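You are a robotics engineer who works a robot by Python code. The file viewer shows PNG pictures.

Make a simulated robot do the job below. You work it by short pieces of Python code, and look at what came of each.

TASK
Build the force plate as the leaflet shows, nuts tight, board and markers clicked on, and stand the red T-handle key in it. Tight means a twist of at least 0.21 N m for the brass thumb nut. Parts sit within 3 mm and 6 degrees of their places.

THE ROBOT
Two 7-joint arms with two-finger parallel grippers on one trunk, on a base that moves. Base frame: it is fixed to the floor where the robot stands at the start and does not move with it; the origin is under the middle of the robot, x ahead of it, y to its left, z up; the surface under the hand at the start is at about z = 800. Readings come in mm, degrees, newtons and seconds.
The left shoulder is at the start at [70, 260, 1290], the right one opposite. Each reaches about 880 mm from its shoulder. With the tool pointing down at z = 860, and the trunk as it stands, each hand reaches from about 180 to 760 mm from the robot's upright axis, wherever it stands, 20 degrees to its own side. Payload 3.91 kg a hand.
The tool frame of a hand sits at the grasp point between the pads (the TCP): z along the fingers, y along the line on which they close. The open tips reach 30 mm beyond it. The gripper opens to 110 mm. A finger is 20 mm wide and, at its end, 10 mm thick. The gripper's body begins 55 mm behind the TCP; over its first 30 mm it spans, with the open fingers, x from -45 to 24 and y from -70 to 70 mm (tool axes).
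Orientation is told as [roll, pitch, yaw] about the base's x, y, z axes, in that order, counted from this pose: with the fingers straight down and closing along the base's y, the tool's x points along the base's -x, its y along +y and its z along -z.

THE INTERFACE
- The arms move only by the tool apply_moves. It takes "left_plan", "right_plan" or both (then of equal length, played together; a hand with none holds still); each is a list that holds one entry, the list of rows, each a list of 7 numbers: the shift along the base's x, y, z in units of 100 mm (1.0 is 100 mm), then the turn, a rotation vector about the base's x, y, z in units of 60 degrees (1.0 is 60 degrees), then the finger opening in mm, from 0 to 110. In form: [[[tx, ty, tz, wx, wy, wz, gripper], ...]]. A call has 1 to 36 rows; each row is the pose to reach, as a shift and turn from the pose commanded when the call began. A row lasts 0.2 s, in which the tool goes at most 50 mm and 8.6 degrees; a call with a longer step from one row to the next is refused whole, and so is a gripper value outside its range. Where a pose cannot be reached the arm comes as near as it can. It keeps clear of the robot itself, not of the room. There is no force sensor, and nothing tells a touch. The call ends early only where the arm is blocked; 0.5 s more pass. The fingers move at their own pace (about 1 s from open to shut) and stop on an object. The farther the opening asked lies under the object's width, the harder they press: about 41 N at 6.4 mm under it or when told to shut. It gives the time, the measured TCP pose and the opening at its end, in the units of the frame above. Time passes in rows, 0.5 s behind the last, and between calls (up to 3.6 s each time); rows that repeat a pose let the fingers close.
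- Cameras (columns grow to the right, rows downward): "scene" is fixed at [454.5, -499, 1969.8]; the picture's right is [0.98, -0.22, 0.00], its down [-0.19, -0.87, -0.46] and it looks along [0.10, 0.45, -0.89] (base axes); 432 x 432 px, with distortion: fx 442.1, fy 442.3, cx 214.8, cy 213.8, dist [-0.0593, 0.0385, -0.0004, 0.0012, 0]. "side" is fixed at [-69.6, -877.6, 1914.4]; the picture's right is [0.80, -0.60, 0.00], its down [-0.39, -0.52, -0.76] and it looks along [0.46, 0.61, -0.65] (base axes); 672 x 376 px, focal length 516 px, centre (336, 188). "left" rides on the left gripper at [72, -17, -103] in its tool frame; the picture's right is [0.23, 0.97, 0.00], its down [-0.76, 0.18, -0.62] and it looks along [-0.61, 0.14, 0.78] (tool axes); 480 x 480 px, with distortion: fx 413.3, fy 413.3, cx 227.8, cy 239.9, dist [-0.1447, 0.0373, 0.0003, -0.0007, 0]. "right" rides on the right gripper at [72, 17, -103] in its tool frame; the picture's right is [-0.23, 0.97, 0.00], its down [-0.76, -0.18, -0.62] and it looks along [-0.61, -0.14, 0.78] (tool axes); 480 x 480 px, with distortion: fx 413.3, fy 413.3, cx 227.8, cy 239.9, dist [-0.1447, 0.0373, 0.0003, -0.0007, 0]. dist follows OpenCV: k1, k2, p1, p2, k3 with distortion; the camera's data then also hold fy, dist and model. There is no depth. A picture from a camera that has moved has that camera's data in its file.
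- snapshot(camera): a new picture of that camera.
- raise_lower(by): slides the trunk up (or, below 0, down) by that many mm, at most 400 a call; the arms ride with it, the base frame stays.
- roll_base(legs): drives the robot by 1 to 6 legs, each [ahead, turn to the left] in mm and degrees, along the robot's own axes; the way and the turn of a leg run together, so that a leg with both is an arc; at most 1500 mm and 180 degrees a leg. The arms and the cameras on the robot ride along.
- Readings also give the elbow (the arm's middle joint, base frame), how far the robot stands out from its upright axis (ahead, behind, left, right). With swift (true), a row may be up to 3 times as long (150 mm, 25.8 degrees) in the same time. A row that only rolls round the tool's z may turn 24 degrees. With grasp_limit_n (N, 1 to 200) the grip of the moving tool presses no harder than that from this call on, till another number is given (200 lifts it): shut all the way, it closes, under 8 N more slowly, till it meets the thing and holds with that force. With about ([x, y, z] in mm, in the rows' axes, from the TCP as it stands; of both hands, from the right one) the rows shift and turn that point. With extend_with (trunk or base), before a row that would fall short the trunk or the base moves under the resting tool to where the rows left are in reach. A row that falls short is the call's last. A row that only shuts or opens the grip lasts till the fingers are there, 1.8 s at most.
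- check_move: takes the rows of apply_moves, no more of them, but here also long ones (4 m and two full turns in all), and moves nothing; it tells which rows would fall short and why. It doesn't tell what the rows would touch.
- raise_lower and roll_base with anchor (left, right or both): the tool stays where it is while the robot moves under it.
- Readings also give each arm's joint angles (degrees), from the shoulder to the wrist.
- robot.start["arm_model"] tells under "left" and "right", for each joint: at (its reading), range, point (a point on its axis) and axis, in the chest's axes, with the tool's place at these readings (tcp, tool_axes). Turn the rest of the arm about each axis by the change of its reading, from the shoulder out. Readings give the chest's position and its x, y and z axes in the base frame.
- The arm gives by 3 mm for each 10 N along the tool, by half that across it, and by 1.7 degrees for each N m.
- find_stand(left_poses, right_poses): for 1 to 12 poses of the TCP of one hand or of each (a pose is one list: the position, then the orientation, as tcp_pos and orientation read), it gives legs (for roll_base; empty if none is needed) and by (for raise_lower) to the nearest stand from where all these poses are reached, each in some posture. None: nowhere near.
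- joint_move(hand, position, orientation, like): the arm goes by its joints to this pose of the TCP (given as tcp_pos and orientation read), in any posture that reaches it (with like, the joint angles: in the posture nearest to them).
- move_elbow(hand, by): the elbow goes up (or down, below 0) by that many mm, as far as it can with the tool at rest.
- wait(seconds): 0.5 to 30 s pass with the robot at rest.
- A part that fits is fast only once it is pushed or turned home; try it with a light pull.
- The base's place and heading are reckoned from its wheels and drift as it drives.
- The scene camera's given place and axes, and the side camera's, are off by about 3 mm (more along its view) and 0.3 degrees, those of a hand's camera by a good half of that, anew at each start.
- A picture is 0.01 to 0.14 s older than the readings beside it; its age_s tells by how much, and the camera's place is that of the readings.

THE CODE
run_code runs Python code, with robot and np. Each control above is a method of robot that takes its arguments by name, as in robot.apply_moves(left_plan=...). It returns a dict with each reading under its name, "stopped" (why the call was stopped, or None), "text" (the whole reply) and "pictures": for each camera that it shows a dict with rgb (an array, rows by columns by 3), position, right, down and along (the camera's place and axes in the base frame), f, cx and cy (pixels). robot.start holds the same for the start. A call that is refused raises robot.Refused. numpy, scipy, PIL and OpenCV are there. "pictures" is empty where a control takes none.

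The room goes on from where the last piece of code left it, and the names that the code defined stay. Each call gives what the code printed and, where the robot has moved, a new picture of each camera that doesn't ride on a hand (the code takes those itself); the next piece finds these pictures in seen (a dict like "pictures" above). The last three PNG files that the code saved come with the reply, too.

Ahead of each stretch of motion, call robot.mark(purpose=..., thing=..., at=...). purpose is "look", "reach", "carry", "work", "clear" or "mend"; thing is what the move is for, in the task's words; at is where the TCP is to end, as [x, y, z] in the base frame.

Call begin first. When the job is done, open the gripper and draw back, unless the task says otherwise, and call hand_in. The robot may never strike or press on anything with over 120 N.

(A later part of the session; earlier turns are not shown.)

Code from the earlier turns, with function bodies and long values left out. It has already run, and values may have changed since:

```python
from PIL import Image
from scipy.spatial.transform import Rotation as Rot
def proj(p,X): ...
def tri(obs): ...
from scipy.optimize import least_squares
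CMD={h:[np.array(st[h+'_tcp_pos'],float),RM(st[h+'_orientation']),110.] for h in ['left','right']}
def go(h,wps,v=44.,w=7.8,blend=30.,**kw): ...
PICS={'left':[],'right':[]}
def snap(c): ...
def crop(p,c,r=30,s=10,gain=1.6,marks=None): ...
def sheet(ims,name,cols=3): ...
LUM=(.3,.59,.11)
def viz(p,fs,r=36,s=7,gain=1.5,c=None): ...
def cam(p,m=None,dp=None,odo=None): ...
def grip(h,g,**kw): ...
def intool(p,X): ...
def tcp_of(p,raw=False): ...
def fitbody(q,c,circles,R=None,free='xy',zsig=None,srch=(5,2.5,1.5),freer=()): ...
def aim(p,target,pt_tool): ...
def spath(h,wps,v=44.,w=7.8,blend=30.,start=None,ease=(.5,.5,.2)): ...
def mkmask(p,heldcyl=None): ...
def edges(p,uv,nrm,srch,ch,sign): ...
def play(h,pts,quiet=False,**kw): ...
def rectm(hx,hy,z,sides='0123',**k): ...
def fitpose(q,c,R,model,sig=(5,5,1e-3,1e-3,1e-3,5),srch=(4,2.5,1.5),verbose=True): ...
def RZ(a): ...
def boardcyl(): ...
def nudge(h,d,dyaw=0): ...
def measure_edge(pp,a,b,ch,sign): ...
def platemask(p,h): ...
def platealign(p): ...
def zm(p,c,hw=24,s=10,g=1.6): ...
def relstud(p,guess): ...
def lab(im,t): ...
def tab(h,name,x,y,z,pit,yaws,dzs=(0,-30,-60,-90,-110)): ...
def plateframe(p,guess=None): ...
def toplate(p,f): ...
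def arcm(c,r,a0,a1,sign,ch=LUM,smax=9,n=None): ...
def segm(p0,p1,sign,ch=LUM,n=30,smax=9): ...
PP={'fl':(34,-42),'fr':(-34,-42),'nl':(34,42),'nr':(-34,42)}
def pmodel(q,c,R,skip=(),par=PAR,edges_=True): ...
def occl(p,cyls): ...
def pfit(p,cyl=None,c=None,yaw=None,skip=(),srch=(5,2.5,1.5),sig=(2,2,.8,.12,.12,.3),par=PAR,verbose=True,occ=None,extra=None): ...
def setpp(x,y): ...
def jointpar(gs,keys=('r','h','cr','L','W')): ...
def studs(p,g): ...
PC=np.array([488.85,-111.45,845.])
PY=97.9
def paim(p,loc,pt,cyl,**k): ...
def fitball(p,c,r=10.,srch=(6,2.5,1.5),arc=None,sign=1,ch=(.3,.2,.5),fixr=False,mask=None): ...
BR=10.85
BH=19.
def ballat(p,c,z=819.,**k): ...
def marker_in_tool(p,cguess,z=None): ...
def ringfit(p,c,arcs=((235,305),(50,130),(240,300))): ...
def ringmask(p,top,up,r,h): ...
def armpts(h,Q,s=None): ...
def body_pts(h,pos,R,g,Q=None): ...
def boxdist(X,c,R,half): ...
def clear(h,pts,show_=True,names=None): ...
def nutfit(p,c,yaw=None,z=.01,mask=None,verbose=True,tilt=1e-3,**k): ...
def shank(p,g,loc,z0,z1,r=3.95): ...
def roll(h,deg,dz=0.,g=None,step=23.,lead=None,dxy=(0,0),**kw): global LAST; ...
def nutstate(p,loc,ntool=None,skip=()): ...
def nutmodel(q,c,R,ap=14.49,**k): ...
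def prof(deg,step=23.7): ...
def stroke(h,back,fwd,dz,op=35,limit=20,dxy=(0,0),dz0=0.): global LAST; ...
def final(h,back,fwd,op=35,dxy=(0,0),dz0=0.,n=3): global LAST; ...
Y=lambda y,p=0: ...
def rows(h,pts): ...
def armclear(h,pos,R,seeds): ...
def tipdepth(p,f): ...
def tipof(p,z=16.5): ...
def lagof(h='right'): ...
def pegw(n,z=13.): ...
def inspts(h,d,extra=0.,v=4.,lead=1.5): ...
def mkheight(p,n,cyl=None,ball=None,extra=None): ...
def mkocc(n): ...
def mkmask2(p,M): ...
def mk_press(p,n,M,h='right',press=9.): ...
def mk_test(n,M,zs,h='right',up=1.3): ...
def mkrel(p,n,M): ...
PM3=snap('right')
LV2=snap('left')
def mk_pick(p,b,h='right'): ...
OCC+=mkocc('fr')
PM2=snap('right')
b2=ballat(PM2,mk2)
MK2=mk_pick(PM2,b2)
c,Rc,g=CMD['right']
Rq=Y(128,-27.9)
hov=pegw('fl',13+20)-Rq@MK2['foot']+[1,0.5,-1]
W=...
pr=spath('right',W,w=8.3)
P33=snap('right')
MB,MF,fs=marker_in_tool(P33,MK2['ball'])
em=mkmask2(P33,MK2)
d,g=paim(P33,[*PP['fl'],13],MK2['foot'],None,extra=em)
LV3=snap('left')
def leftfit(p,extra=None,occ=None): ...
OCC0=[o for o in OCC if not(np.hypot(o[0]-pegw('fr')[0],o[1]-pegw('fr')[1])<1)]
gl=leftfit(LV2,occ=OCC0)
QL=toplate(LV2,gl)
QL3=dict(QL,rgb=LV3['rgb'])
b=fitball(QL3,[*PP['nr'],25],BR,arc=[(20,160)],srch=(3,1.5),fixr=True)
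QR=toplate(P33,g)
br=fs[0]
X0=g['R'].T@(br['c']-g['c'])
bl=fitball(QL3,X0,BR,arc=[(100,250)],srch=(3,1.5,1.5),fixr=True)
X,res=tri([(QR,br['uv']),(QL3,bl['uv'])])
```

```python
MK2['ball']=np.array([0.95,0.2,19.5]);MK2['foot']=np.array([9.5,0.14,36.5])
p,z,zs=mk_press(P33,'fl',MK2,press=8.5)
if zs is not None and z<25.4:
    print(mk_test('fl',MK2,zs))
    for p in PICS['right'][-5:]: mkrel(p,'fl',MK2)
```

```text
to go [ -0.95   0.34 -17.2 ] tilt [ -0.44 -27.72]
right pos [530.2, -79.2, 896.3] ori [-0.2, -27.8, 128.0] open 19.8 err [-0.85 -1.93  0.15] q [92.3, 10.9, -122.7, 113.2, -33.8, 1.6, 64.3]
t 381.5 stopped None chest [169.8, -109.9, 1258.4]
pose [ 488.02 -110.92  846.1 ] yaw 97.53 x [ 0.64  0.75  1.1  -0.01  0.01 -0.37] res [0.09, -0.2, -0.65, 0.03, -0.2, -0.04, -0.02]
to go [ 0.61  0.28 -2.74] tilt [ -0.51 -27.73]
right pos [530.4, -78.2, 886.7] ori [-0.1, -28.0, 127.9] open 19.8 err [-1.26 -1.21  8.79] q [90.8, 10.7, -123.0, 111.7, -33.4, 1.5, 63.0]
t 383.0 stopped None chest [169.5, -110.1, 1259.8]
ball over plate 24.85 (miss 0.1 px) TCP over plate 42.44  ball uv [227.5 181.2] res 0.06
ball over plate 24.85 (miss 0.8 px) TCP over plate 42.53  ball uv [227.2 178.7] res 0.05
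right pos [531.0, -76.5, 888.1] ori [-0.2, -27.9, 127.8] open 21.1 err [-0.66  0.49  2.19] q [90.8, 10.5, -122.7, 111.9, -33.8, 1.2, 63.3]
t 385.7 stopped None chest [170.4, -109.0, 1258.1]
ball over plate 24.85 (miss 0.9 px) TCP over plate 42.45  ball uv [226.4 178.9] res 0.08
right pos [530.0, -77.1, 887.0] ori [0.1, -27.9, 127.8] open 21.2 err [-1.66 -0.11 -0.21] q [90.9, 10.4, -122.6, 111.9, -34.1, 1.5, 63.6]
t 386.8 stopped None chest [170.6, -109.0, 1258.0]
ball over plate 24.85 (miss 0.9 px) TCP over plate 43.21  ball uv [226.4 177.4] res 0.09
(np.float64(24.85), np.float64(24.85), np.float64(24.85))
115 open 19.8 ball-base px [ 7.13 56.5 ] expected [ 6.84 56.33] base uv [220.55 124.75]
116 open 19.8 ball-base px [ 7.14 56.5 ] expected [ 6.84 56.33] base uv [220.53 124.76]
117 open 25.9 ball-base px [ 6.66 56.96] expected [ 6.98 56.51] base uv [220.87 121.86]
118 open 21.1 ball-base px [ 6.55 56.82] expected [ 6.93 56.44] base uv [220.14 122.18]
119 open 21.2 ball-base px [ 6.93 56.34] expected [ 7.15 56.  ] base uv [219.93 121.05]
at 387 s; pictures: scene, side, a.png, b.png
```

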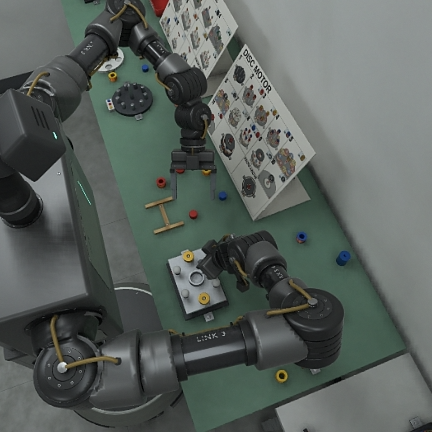

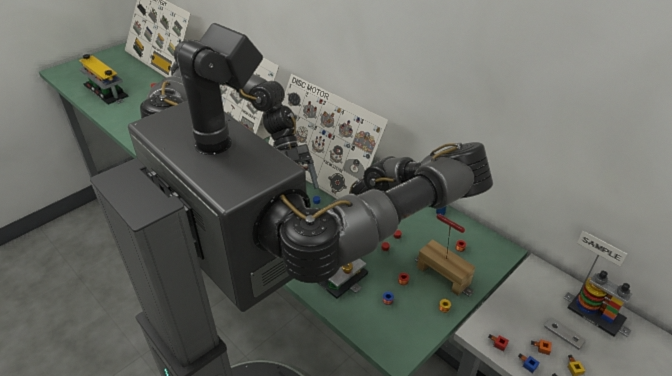

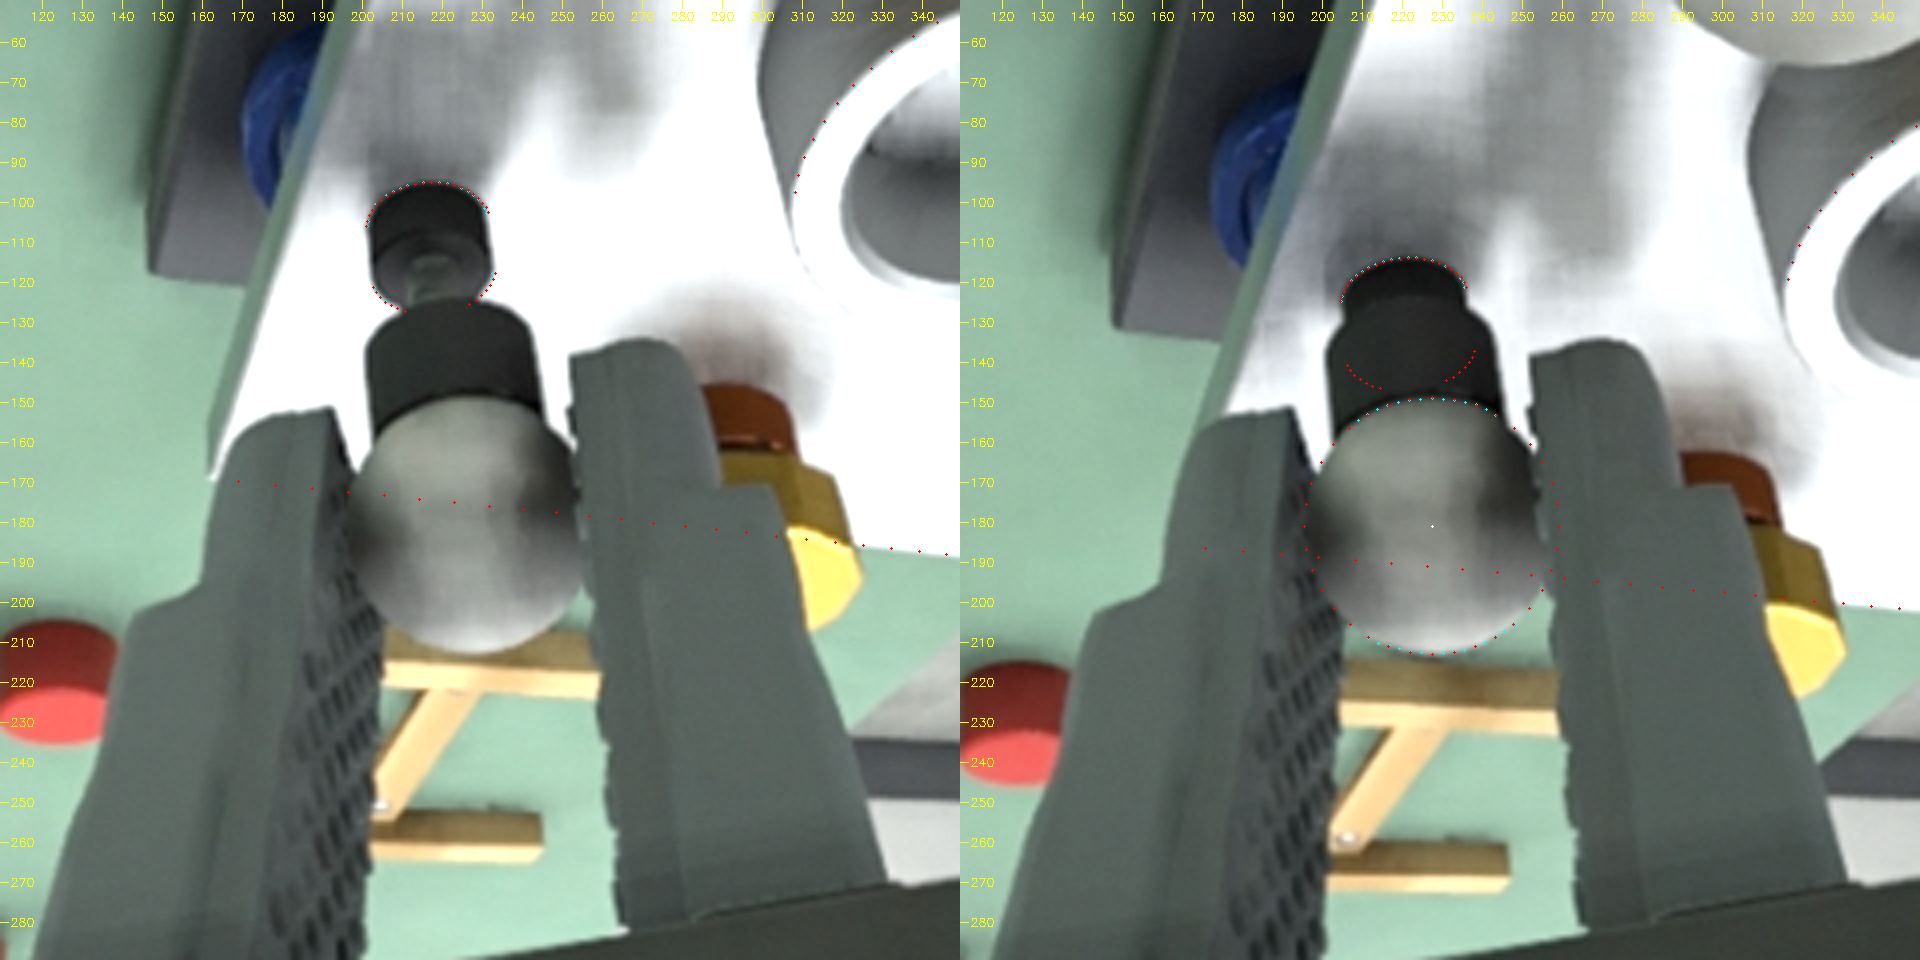

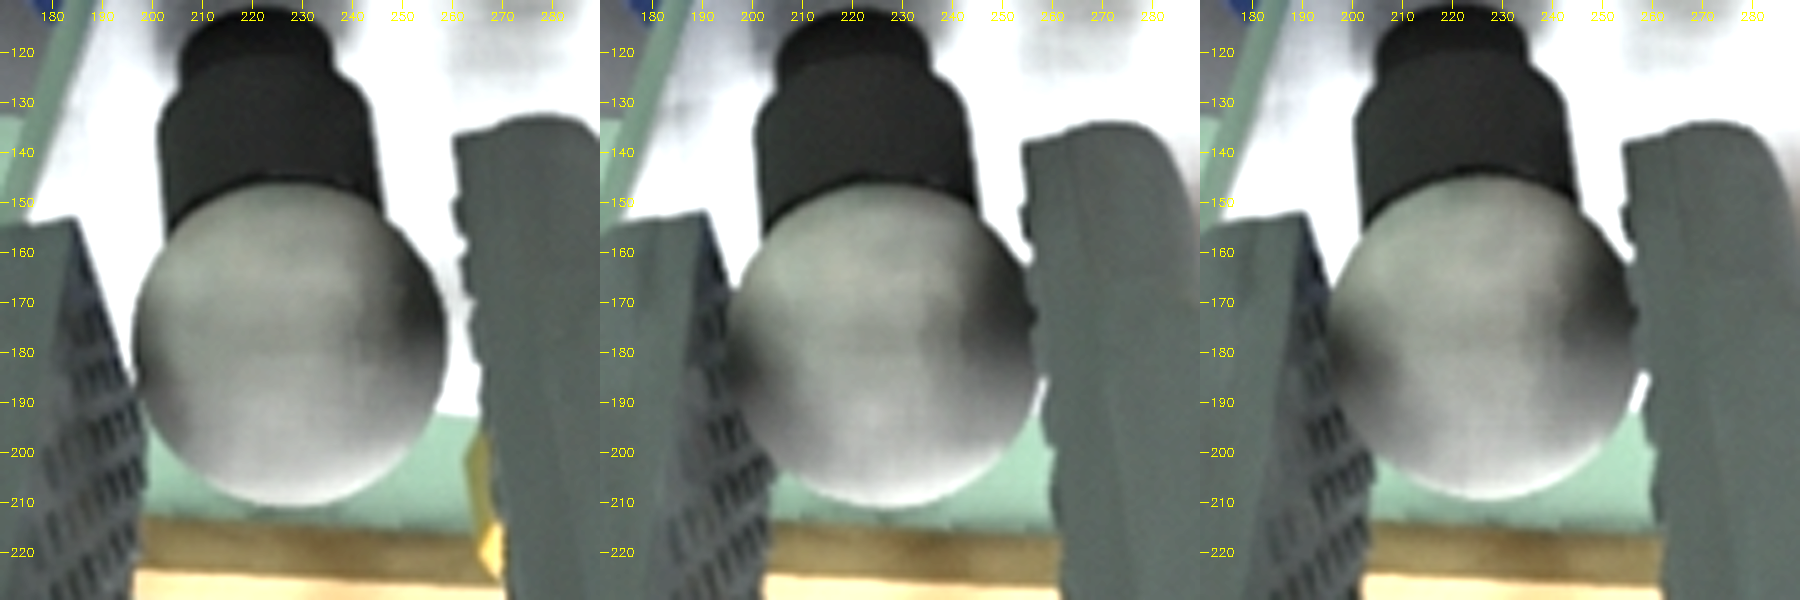

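```python
OCC+=mkocc('fl')
pA=PM3;pB=PICS['right'][1]
X,res=tri([(cam(pA),(461.5,105)),(cam(pB),(208.5,228.3))]);print(X,res)
BL=(-.5,0,1)
def sockfit(p,c,r=15,h=45,**k):
    q=cam(p);q['mask']=mkmask(p);v=proj(q,np.array(c)-[0,0,h])-proj(q,c);an=np.degrees(np.arctan2(v[1],v[0]))%360
    M=[dict(r=r,dz=0,ch=LUM,sign=1,arc=[(an-70,an+70)]),dict(r=r,dz=0,ch=(-1,0,1),sign=1,arc=[(an+100,an+260)]),dict(r=r,dz=-h,ch=(-.5,-.5,1),sign=1,arc=[(an-60,an+60)])]
    f=fitbody(q,c,M,srch=(4,2.5,1.5),**k);f['p']=p;print(f['c'],[(round(float(k['r']),2),round(float(k['dz']),2)) for k in f['circles']],f['res']);return f
fa=sockfit(pA,X,freer=[(0,'r'),(1,'r'),(2,'dz')]);fb=sockfit(pB,X,freer=[(0,'r'),(1,'r'),(2,'dz')])
print(tri([(cam(pA),fa['uv']),(cam(pB),fb['uv'])]))
sheet([viz(pA,fa,70,6,1.3,c=(430,75)),crop(pA,(461,105),14,30,1.5),viz(pB,fb,35,12,1.3,c=(208,218))],'a.png',2)
```

```text
[ 901.01 -132.59  842.88] [array([ 0.1, -0.5]), array([-0. ,  0.2])]
[ 900.92 -132.67  842.88] [(14.74, 0.0), (14.78, 0.0), (15.0, -39.36)] [(0.05, 0.14), (-0.01, 0.05), (0.04, 0.13)]
[ 900.81 -133.33  842.88] [(15.27, 0.0), (14.79, 0.0), (15.0, -39.08)] [(0.03, 0.17), (-0.02, 0.07), (-0.08, 0.17)]
(array([ 900.14, -133.35,  843.75]), [array([-0.,  0.]), array([ 0., -0.])])
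at 387 s; pictures: a.png
```

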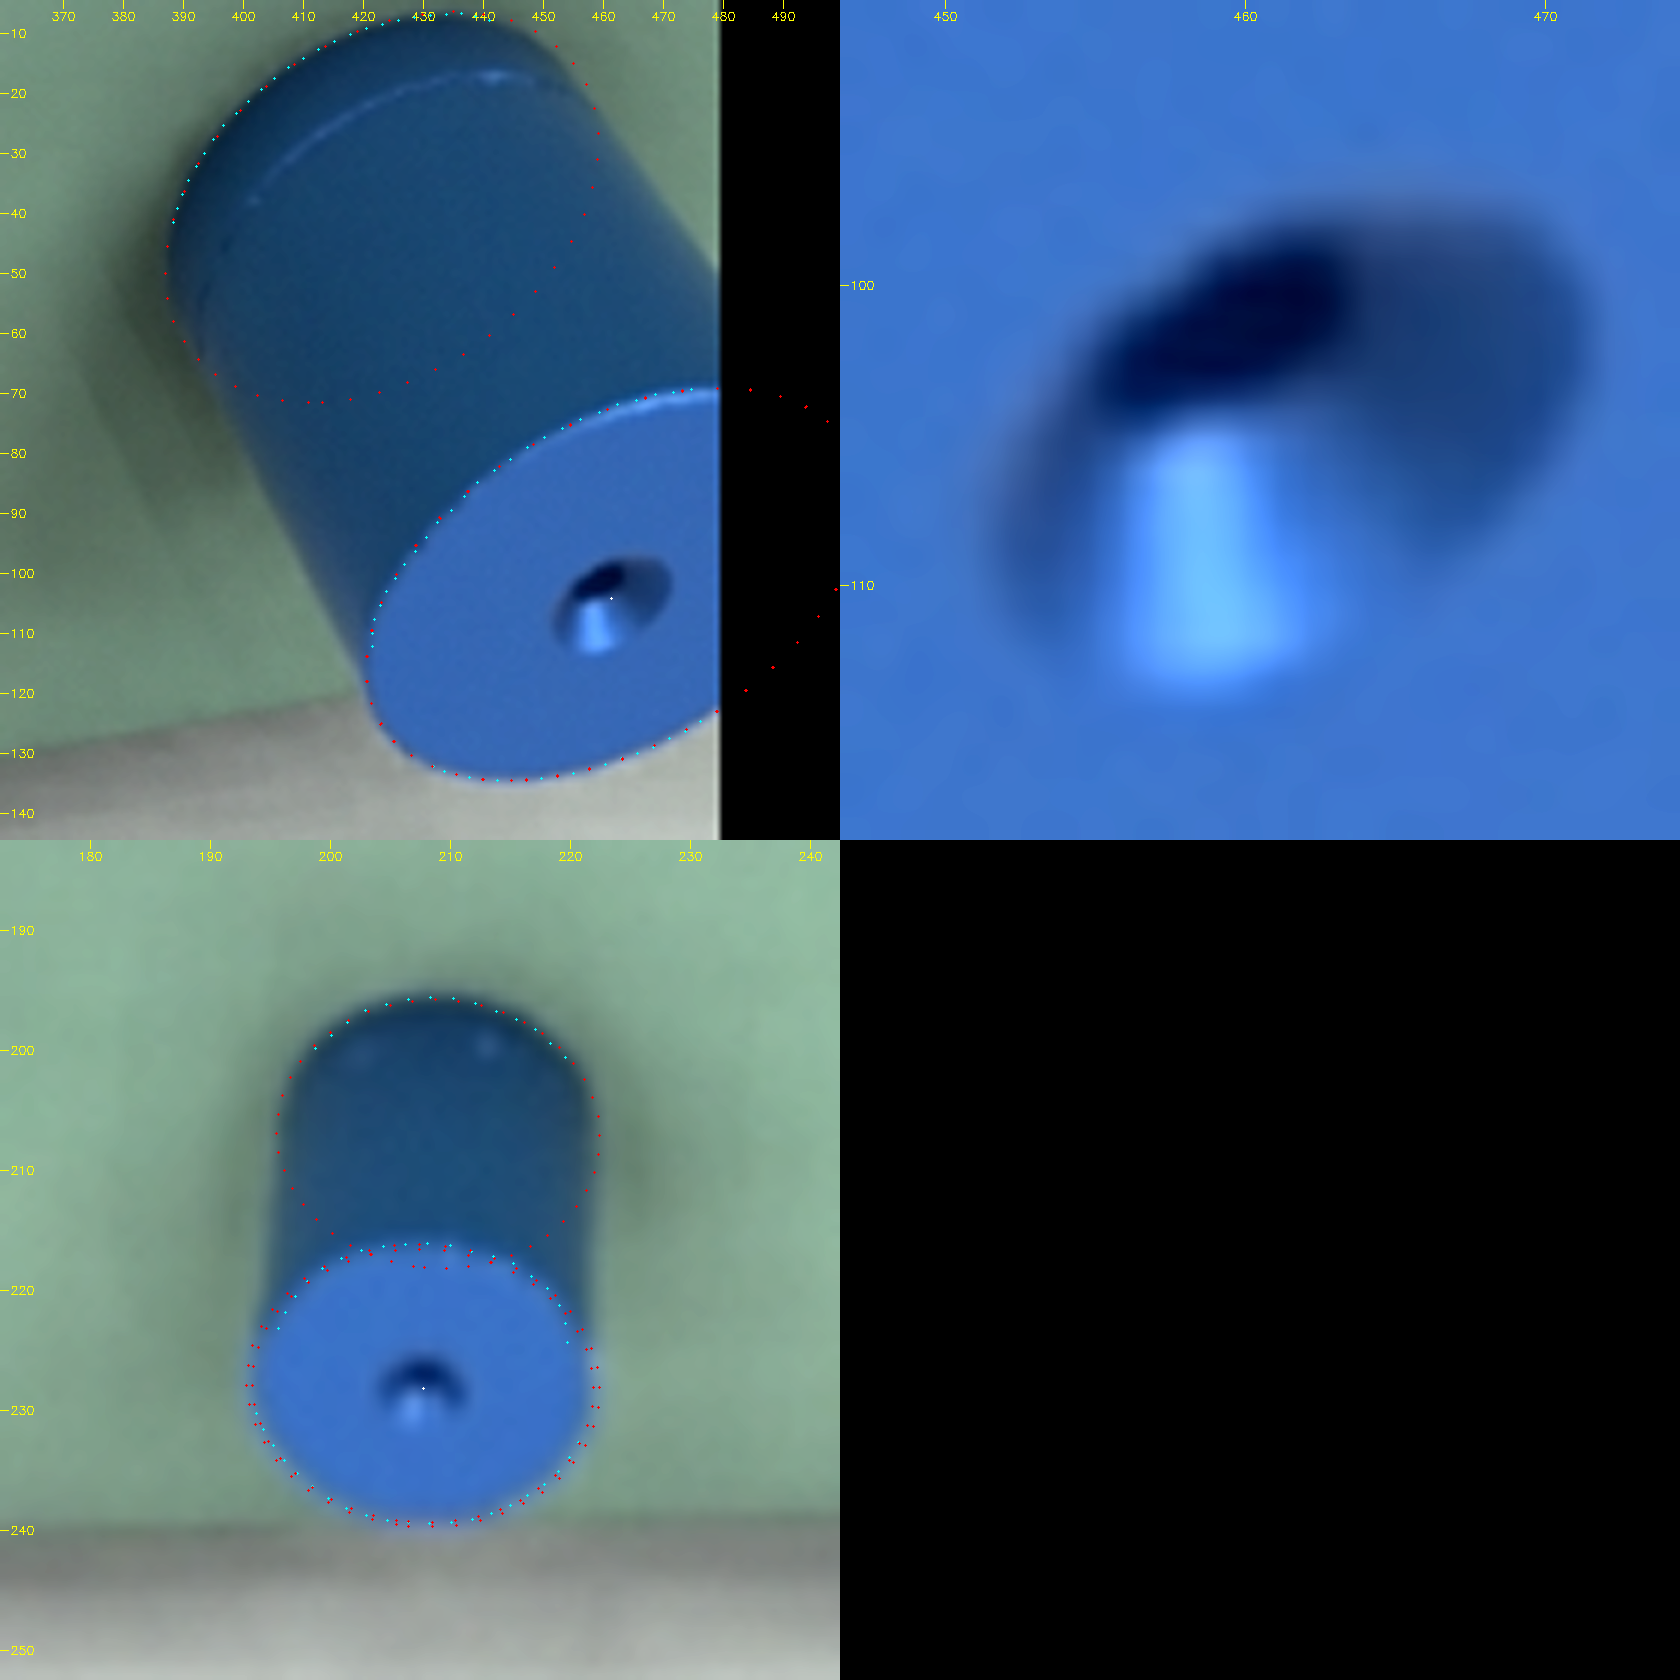

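```python
sock=np.array([900.5,-133,843.3]);RS=Y(10,-20);SPT=np.array([-3.4,0.1,11.6]);TS=sock-RS@SPT;c,Rc,g=CMD['right']
W=[(c+[3,-3,44],Y(122,-27),None,24),([680,-108,935],Y(62,-23),46),([830,-125,925],Y(18,-20),None),(TS+[-5,0,58],RS,None,30),(TS+[0,0,38],None,None,16)]
pr=spath('right',W,start=(c,Rc,32),w=8.4);b=clear('right',pr+[(TS,RS,46)]);t=robot.check_move(right_plan=[rows('right',pr+[(TS,RS,46)])])['text'];print(t,TS)
assert 'every row' in t and b['tent'][0]>25 and b['wall'][0]>20 and b['key'][0]>30
robot.mark(purpose="clear",thing="marker",at=[533,-80,931])
grip('right',32,grasp_limit_n=200)
pchk=snap('right');mkrel(pchk,'fl',MK2)
robot.mark(purpose="reach",thing="blue socket",at=[float(x) for x in np.round(TS)])
play('right',pr)
PS0=snap('right');fs0=sockfit(PS0,sock,r=14.8,h=39.3)
print(tri([(cam(pA),fa['uv']),(cam(pB),fb['uv']),(cam(PS0),fs0['uv'])]))
LV4=snap('left')
Image.fromarray(viz(PS0,fs0,240,2,1.2,c=(240,240))).save('a.png')
Image.fromarray(crop(LV4,(215,140),100,5,1.4)).save('b.png')
```

```text
21 rows {'key': (55, 'body', 10), 'holder': (94, 'cam', 20), 'wall': (27, 'body', 19), 'tent': (99, 'body', 12)} end q [  83.   -4. -123.   40.  -48.    5.  138.]
every row is in reach [ 893.46 -134.34  853.04]
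right pos [530.8, -76.3, 890.4] ori [0.1, -27.9, 127.8] open 32.1 err [-0.86  0.69  3.19] q [91.1, 10.5, -122.5, 112.0, -34.1, 1.6, 63.7]
t 387.5 stopped None chest [170.6, -109.0, 1258.1]
120 open 32.1 ball-base px [ 6.92 55.32] expected [ 7.07 55.24] base uv [220.48 117.41]
right pos [892.9, -136.6, 892.2] ori [-0.3, -19.9, 10.1] open 46.2 err [-0.56 -2.26  1.16] q [88.1, -1.0, -120.1, 47.2, -52.7, 3.2, 140.2]
t 391.9 stopped None chest [171.1, -110.1, 1252.4]
[ 900.11 -133.29  843.3 ] [(14.8, 0.0), (14.8, 0.0), (14.8, -39.3)] [(-0.11, 0.14), (-0.06, 0.1), (-0.04, 0.14)]
(array([ 900.13, -133.31,  843.6 ]), [array([-0.1, -0.3]), array([ 0. , -0.1]), array([-0. ,  0.5])])
at 392 s; pictures: scene, side, a.png, b.png
```

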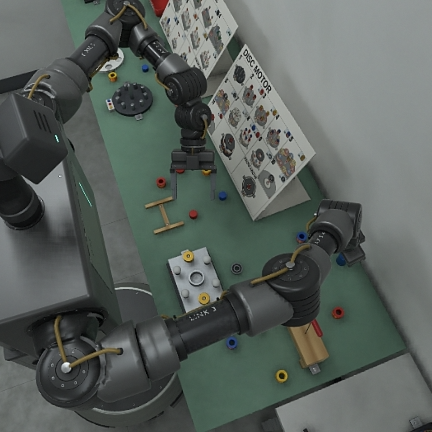

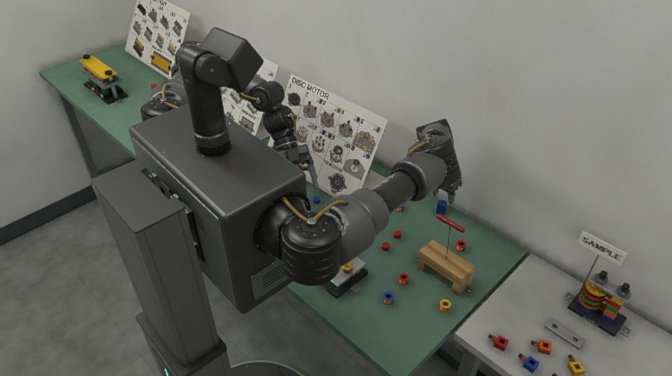

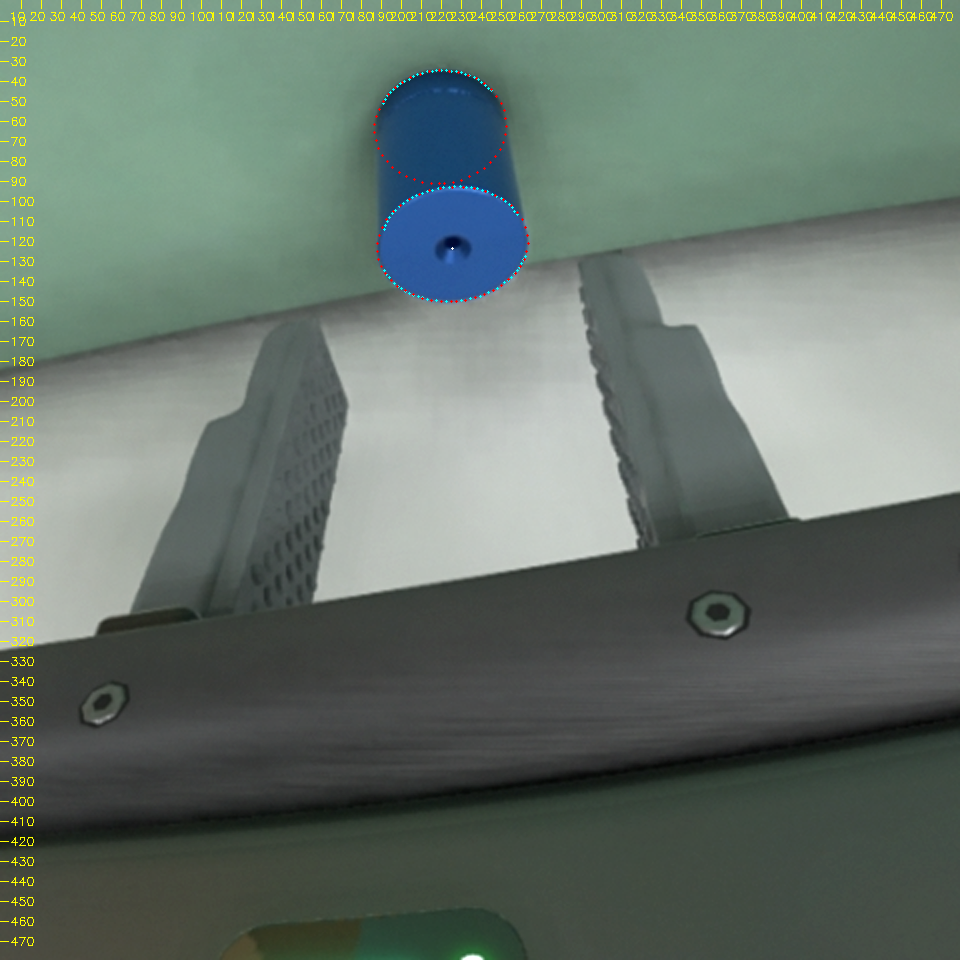

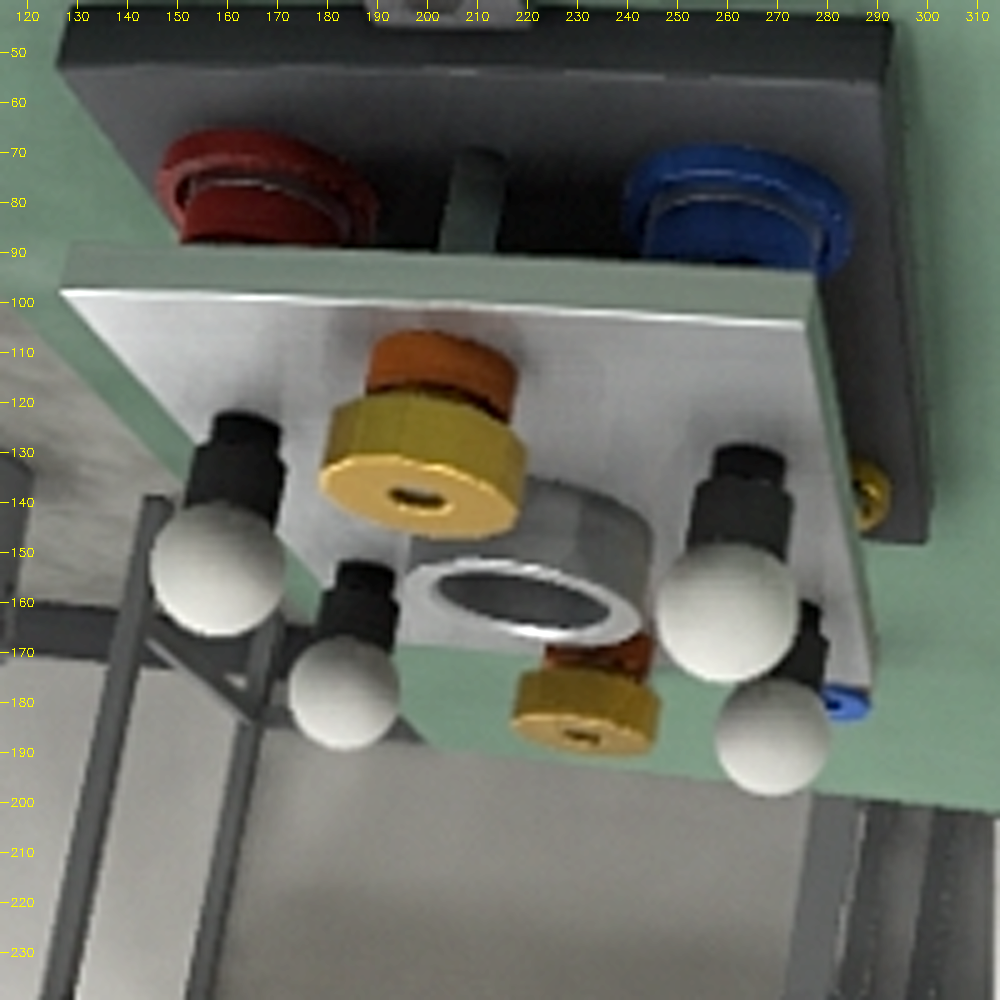

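```python
d=aim(PS0,fs0['c'],SPT);go('right',[(CMD['right'][0]+d,None,None,14)])
p1=snap('right');f1=sockfit(p1,fs0['c'],r=14.8,h=39.3);print(intool(p1,f1['c']))
assert abs(intool(p1,f1['c'])[1])<3
grip('right',22)
p2=snap('right');f2=sockfit(p2,f1['c'],r=14.8,h=39.3);print(intool(p2,f2['c']))
f3=sockfit(p2,f2['c'],r=14.8,h=39.3,free='xyz');print(intool(p2,f3['c']))
sheet([viz(p1,f1,90,4,1.3,c=(230,160)),viz(p2,f2,90,4,1.3,c=(230,160))],'a.png',2)
```

```text
to go [  0.23   1.22 -39.79] tilt [ -0.51 -19.78]
right pos [892.6, -135.2, 851.5] ori [-0.2, -19.9, 10.1] open 46.2 err [-1.1  -2.08  0.25] q [83.2, -3.0, -121.2, 40.8, -50.0, 3.4, 137.6]
t 393.3 stopped None chest [171.1, -110.1, 1252.4]
[ 899.64 -131.87  843.3 ] [(14.8, 0.0), (14.8, 0.0), (14.8, -39.3)] [(-0.78, 0.78), (-1.07, 1.07), (-0.35, 0.35)]
[-2.65  1.3  10.63]
right pos [891.1, -136.3, 852.1] ori [-0.3, -19.9, 10.1] open 29.0 err [-2.6  -3.18  0.85] q [83.3, -2.9, -121.1, 41.1, -50.0, 3.2, 137.7]
t 394.6 stopped None chest [171.0, -110.2, 1252.4]
[ 896.86 -133.99  843.3 ] [(14.8, 0.0), (14.8, 0.0), (14.8, -39.3)] [(-0.23, 0.29), (-1.23, 1.23), (-0.17, 0.17)]
[-2.58  0.51 10.65]
[ 897.65 -134.12  842.48] [(14.8, 0.0), (14.8, 0.0), (14.8, -39.3)] [(-0.67, 0.67), (-0.08, 0.15), (0.17, 0.22)]
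[-3.01  0.26 11.67]
at 395 s; pictures: scene, side, a.png
```

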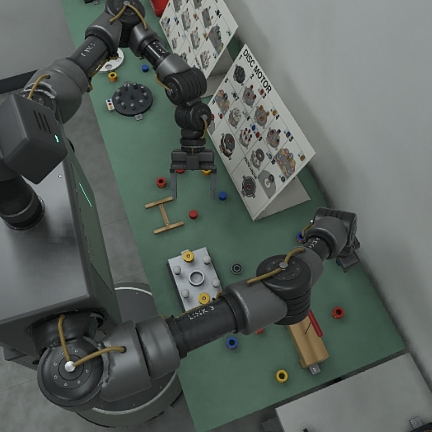

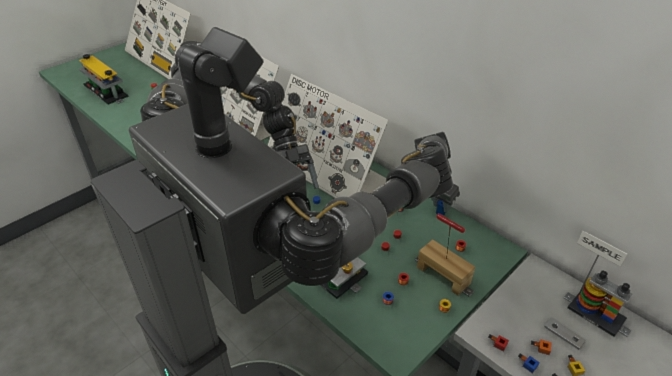

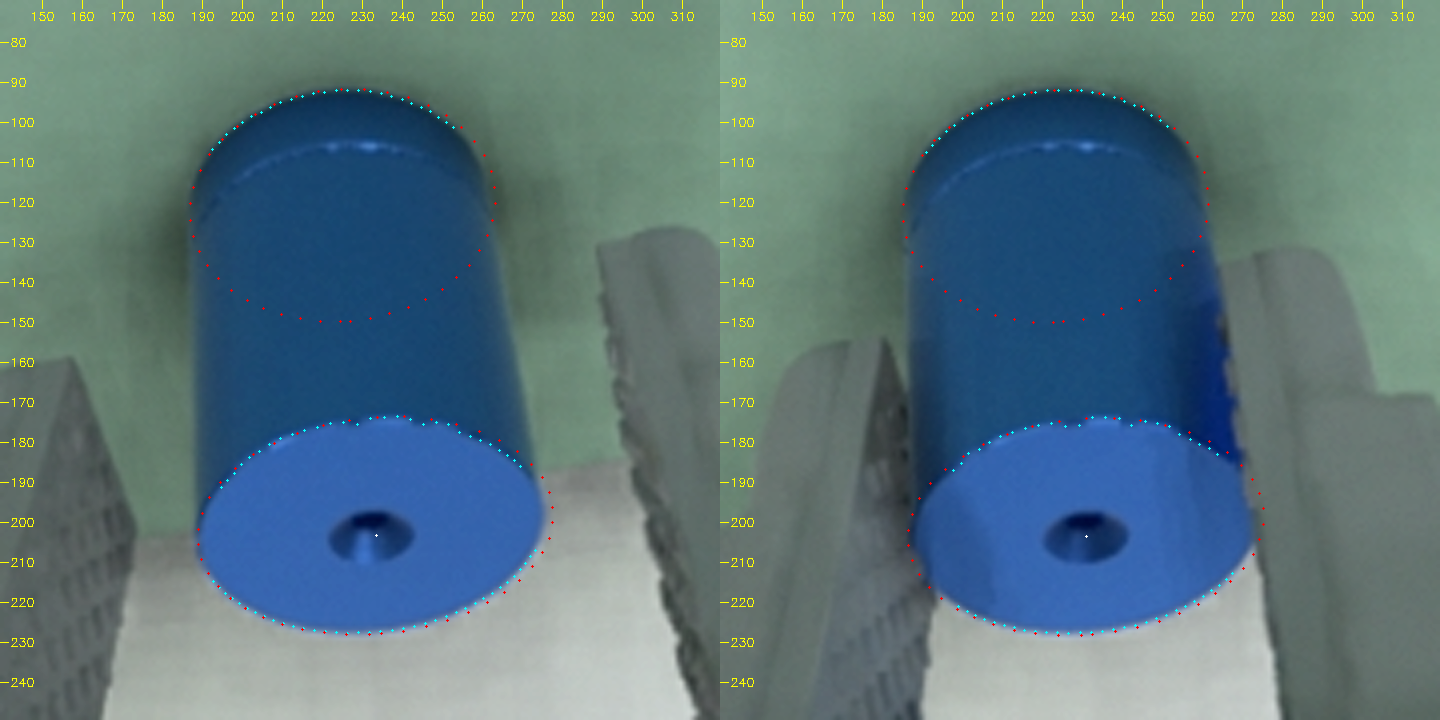

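```python
t,Rt=tcp_of(p2);SK=dict(top=np.array([-3.0,0.25,11.6]),up=Rt.T@np.array([0,0,1.]));SK['foot']=SK['top']-42.7*SK['up'];print(SK)
c,Rc,g=CMD['right'];Rq=Y(100,-19.9);hov=PC+[0,0,15+18]-Rq@SK['foot']+[1,1,0]
W=[(c+[-5,0,50],None,None,22),([820,-122,935],Y(16,-20),None),([680,-105,952],Y(52,-20),None),(hov+[16,0,26],Y(94,-20),None,30),(hov,Rq,None,14)]
pr=spath('right',W,w=8.3);b=clear('right',pr);assert b['key'][0]>30 and b['tent'][0]>22
print('foot z over plate edge',[round((p+R@SK['foot'])[2]) for p,R,g in pr if (p+R@SK['foot'])[0]<580])
robot.mark(purpose="carry",thing="blue socket",at=[490,-120,897])
play('right',pr)
def skmask(p): return ringmask(p,SK['top'],SK['up'],15.2,42.7)
P34=snap('right');d,g=paim(P34,[0,0,15],SK['foot'],None,extra=skmask(P34))
t,Rt=tcp_of(P34);fk=sockfit(P34,t+Rt@SK['top'],r=14.8,h=39.3,free='xyz');print(intool(P34,fk['c']))
LV5=snap('left')
Image.fromarray(viz(P34,[g,fk],240,2,1.2,c=(240,240))).save('a.png')
Image.fromarray(crop(LV5,(215,180),80,6,1.4)).save('b.png')
```

```text
{'top': array([-3.  ,  0.25, 11.6 ]), 'up': array([-0.34, -0.01, -0.94]), 'foot': array([11.4 ,  0.69, 51.8 ])}
18 rows {'key': (64, 'body', 6), 'holder': (100, 'cam', 0), 'wall': (28, 'body', 0), 'tent': (95, 'body', 5)} end q [  94.   12. -115.  134.  -50.  -21.  108.]
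foot z over plate edge [903, 904, 897, 886, 880, 878]
right pos [488.9, -116.8, 930.8] ori [-0.2, -19.5, 99.9] open 29.0 err [-2.83  0.33  0.22] q [95.1, 11.2, -115.2, 134.6, -50.0, -20.7, 109.6]
t 398.7 stopped None chest [170.7, -108.5, 1249.8]
pose [ 488.33 -110.56  845.89] yaw 97.88 x [ 0.95  0.39  0.89  0.02  0.   -0.02] res [0.26, -0.23, 0.01, 0.28, 0.3]
to go [  1.47  -1.2  -18.03] tilt [ -0.41 -19.62]
[ 487.   -109.84  922.07] [(14.8, 0.0), (14.8, 0.0), (14.8, -39.3)] [(-1.69, 1.69), (-0.3, 0.4), (0.14, 0.29)]
[-2.62  0.35 10.98]
at 399 s; pictures: scene, side, a.png, b.png
```

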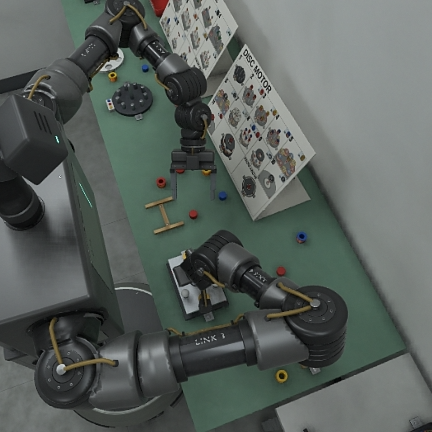

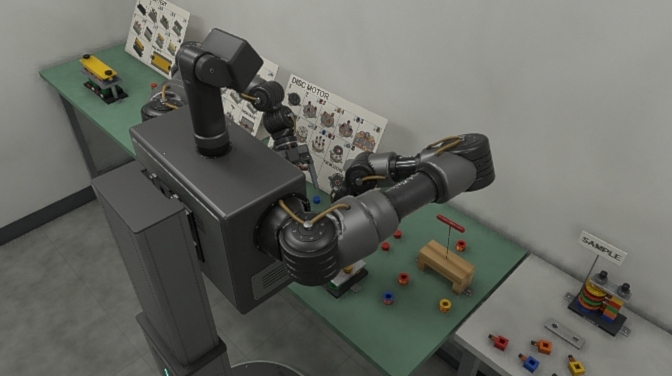

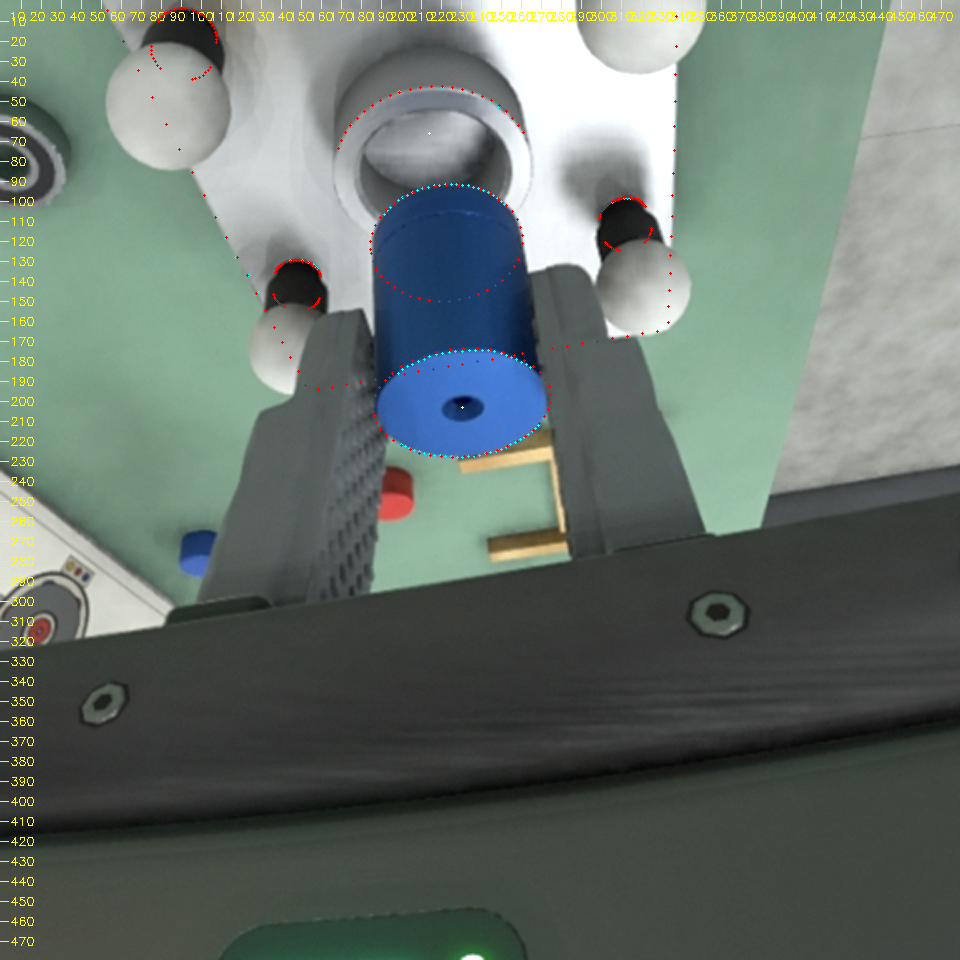

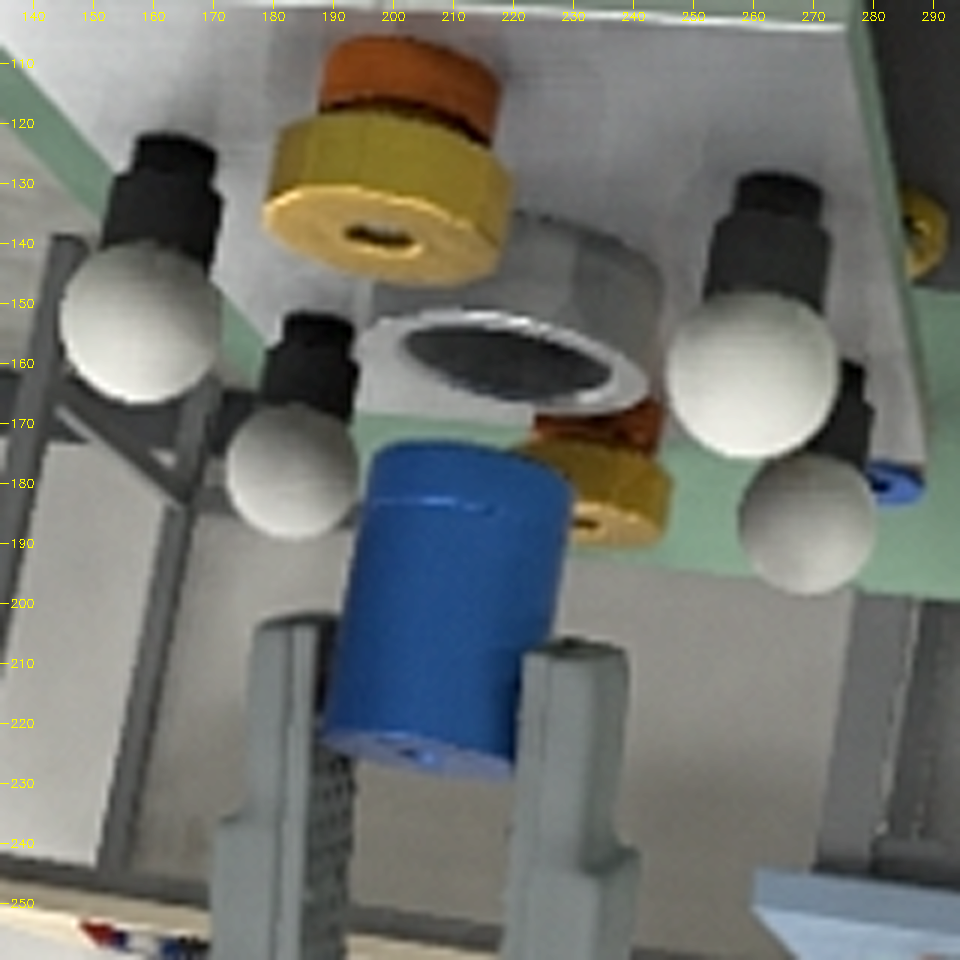

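```python
def ballm(q,c,R,X,r=BR,sign=0,ch=(.3,.2,.5),n=36):
    o=R.T@(q['position']-c);X=np.array(X,float);v=o-X;D=np.linalg.norm(v);v/=D;e1=np.cross(v,[0,0,1]);e1/=np.linalg.norm(e1);e2=np.cross(v,e1);a=np.linspace(0,2*np.pi,n,endpoint=False)
    rr=r*np.sqrt(1-(r/D)**2);P=X+v*r*r/D+rr*(np.outer(np.cos(a),e1)+np.outer(np.sin(a),e2));T=-np.outer(np.sin(a),e1)+np.outer(np.cos(a),e2)
    return dict(P=P,T=T,ch=ch,sign=sign,smax=3)
def pfit2(p,extra,c=None,R=None,collar_in=True):
    """plate pose with the markers as further features"""
    q=cam(p);base=mkmask(p)|(0 if extra is None else extra);c=PC if c is None else c;R=RZ(PY) if R is None else R
    g=pfit(p,None,extra=extra,verbose=False);c,R=g['c'],g['R'];mo=occl(p,OCC)
    q['mask']=base
    for it in range(2):
        M=[]
        for k in pmodel(q,c,R):
            i=np.clip(np.round(proj(q,c+k['P']@R.T)).astype(int),0,479);ok=mo[i[:,1],i[:,0]]==0
            if ok.sum()>2: k['P']=k['P'][ok];k['T']=k['T'][ok];M.append(k)
        for n in PP:
            X=c+R@np.array([*PP[n],24.88]);v=X-q['position']
            if v@q['along']/np.linalg.norm(v)>.8: M.append(ballm(q,c,R,[*PP[n],24.88]))
        f=fitpose(q,c,R,M,sig=(2,2,1.2,.05,.05,.3),srch=(2,1.5),verbose=False);c,R=f['c'],f['R']
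    f['p']=p;f['q']=q;print('plate',f['c'],round(f['yaw'],2),f['res']);return f
def multifit(views,c,R,modelfn,sig,srch=(3,2,1.5)):
    c0=np.array(c,float);x=np.zeros(6);sig=np.array(sig,float)
    pose=lambda x:(c0+x[:3],Rot.from_rotvec(np.radians(x[3:])).as_matrix()@R)
    for s in srch:
        c,Rr=pose(x);D=[];out=[]
        for q in views:
            Es=[];cur=[]
            for k in modelfn(q,c,Rr):
                uv=proj(q,c+k['P']@Rr.T);tg=proj(q,c+(k['P']+k['T']*.2)@Rr.T)-uv;tg/=np.linalg.norm(tg,axis=1)[:,None];nr=np.c_[-tg[:,1],tg[:,0]]
                E,b,ok=edges(q,uv,nr,min(s,k['smax']),k['ch'],k['sign']);cur.append(uv)
                if ok.sum()>1: D.append((q,k['P'][ok],E[ok],nr[ok],np.sqrt(np.minimum(b[ok]/np.median(b[ok]),1))));Es.append(E[ok])
            out.append(dict(E=np.vstack(Es),curve=np.repeat(np.vstack(cur),2,0),uv=proj(q,c)))
        def f(u):
            c,Rr=pose(u*sig);return np.r_[np.concatenate([w*np.sum((proj(q,c+P@Rr.T)-E)*n,1)*.5 for q,P,E,n,w in D]),u]
        x=least_squares(f,x/sig,loss='cauchy',f_scale=.35).x*sig
    c,Rr=pose(x);res=[round(float(np.median(np.sum((E-proj(q,c+P@Rr.T))*n,1))),2) for q,P,E,n,w in D]
    return dict(c=c,R=Rr,x=x,res=res,views=out)
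def sockmodel(q,c,R,r=14.8,h=39.6):
    o=R.T@(q['position']-c);az=np.degrees(np.arctan2(o[1],o[0]));ch=(-.6,-.4,1)
    M=[arcm((0,0,-h),r,az-65,az+65,1,ch=ch,n=24),arcm((0,0,0),r-.25,az+115,az+245,1,ch=ch,n=24),arcm((0,0,0),r-.3,az-55,az+55,1,ch=LUM,n=16)]
    be=np.degrees(np.arccos(r/np.hypot(o[0],o[1])))
    for s in(1,-1):
        a=np.radians(az+s*be);u=np.array([np.cos(a),np.sin(a),0])*r
        M.append(segm(u+[0,0,-h+2],u+[0,0,-h+16],1,ch=ch,n=12) if s>0 else segm(u+[0,0,-h+16],u+[0,0,-h+2],1,ch=ch,n=12))
    return M
def sock2(p,lv,held=True):
    g=pfit2(p,skmask(p));QR=toplate(p,g);QR['mask']=mkmask(p);Ql=dict(QL,rgb=lv['rgb']);Ql.pop('mask',None)
    sh=np.mean([fitball(Ql,[*PP[n],24.88],BR,arc=[(20,160)],srch=(3,1.5),fixr=True)['uv']-proj(QL,[*PP[n],24.88]) for n in('nl','fr')],0);print('left view drift px',sh)
    t,Rt=tcp_of(p);c=g['R'].T@(t+Rt@SK['top']-g['c'])
    f=multifit([QR,Ql],c,np.eye(3),sockmodel,(2,2,2,1.5,1.5,1e-3));foot=f['c']-42.3*f['R'][:,2]
    print('top',f['c'],'foot',foot,'tilt',np.degrees(f['R'][:2,2]),f['res'])
    print('in tool: top',intool(p,g['c']+g['R']@f['c']),'foot',intool(p,g['c']+g['R']@foot))
    sheet([viz(p,[g,f['views'][0]],120,4,1.2,c=(230,130)),viz(lv,f['views'][1],60,8,1.4,c=(215,180))],'a.png',2);return f,foot,g
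f,foot,g=sock2(P34,LV5)
```

```text
plate [ 488.32 -110.18  845.5 ] 97.72 [0.19, -0.05, 0.33, 0.67, 0.5, 0.12, 0.25, 0.27, 0.43]
left view drift px [-0.09  0.27]
top [ 3.11  1.29 74.38] foot [ 2.56  1.25 32.08] tilt [0.74 0.05] [0.73, 1.52, 0.13, -0.67, -1.27, 1.49, 0.11, -0.31, -0.27, -0.35]
in tool: top [-4.34  0.25 13.92] foot [10.39  0.55 53.57]
at 399 s; pictures: a.png
```

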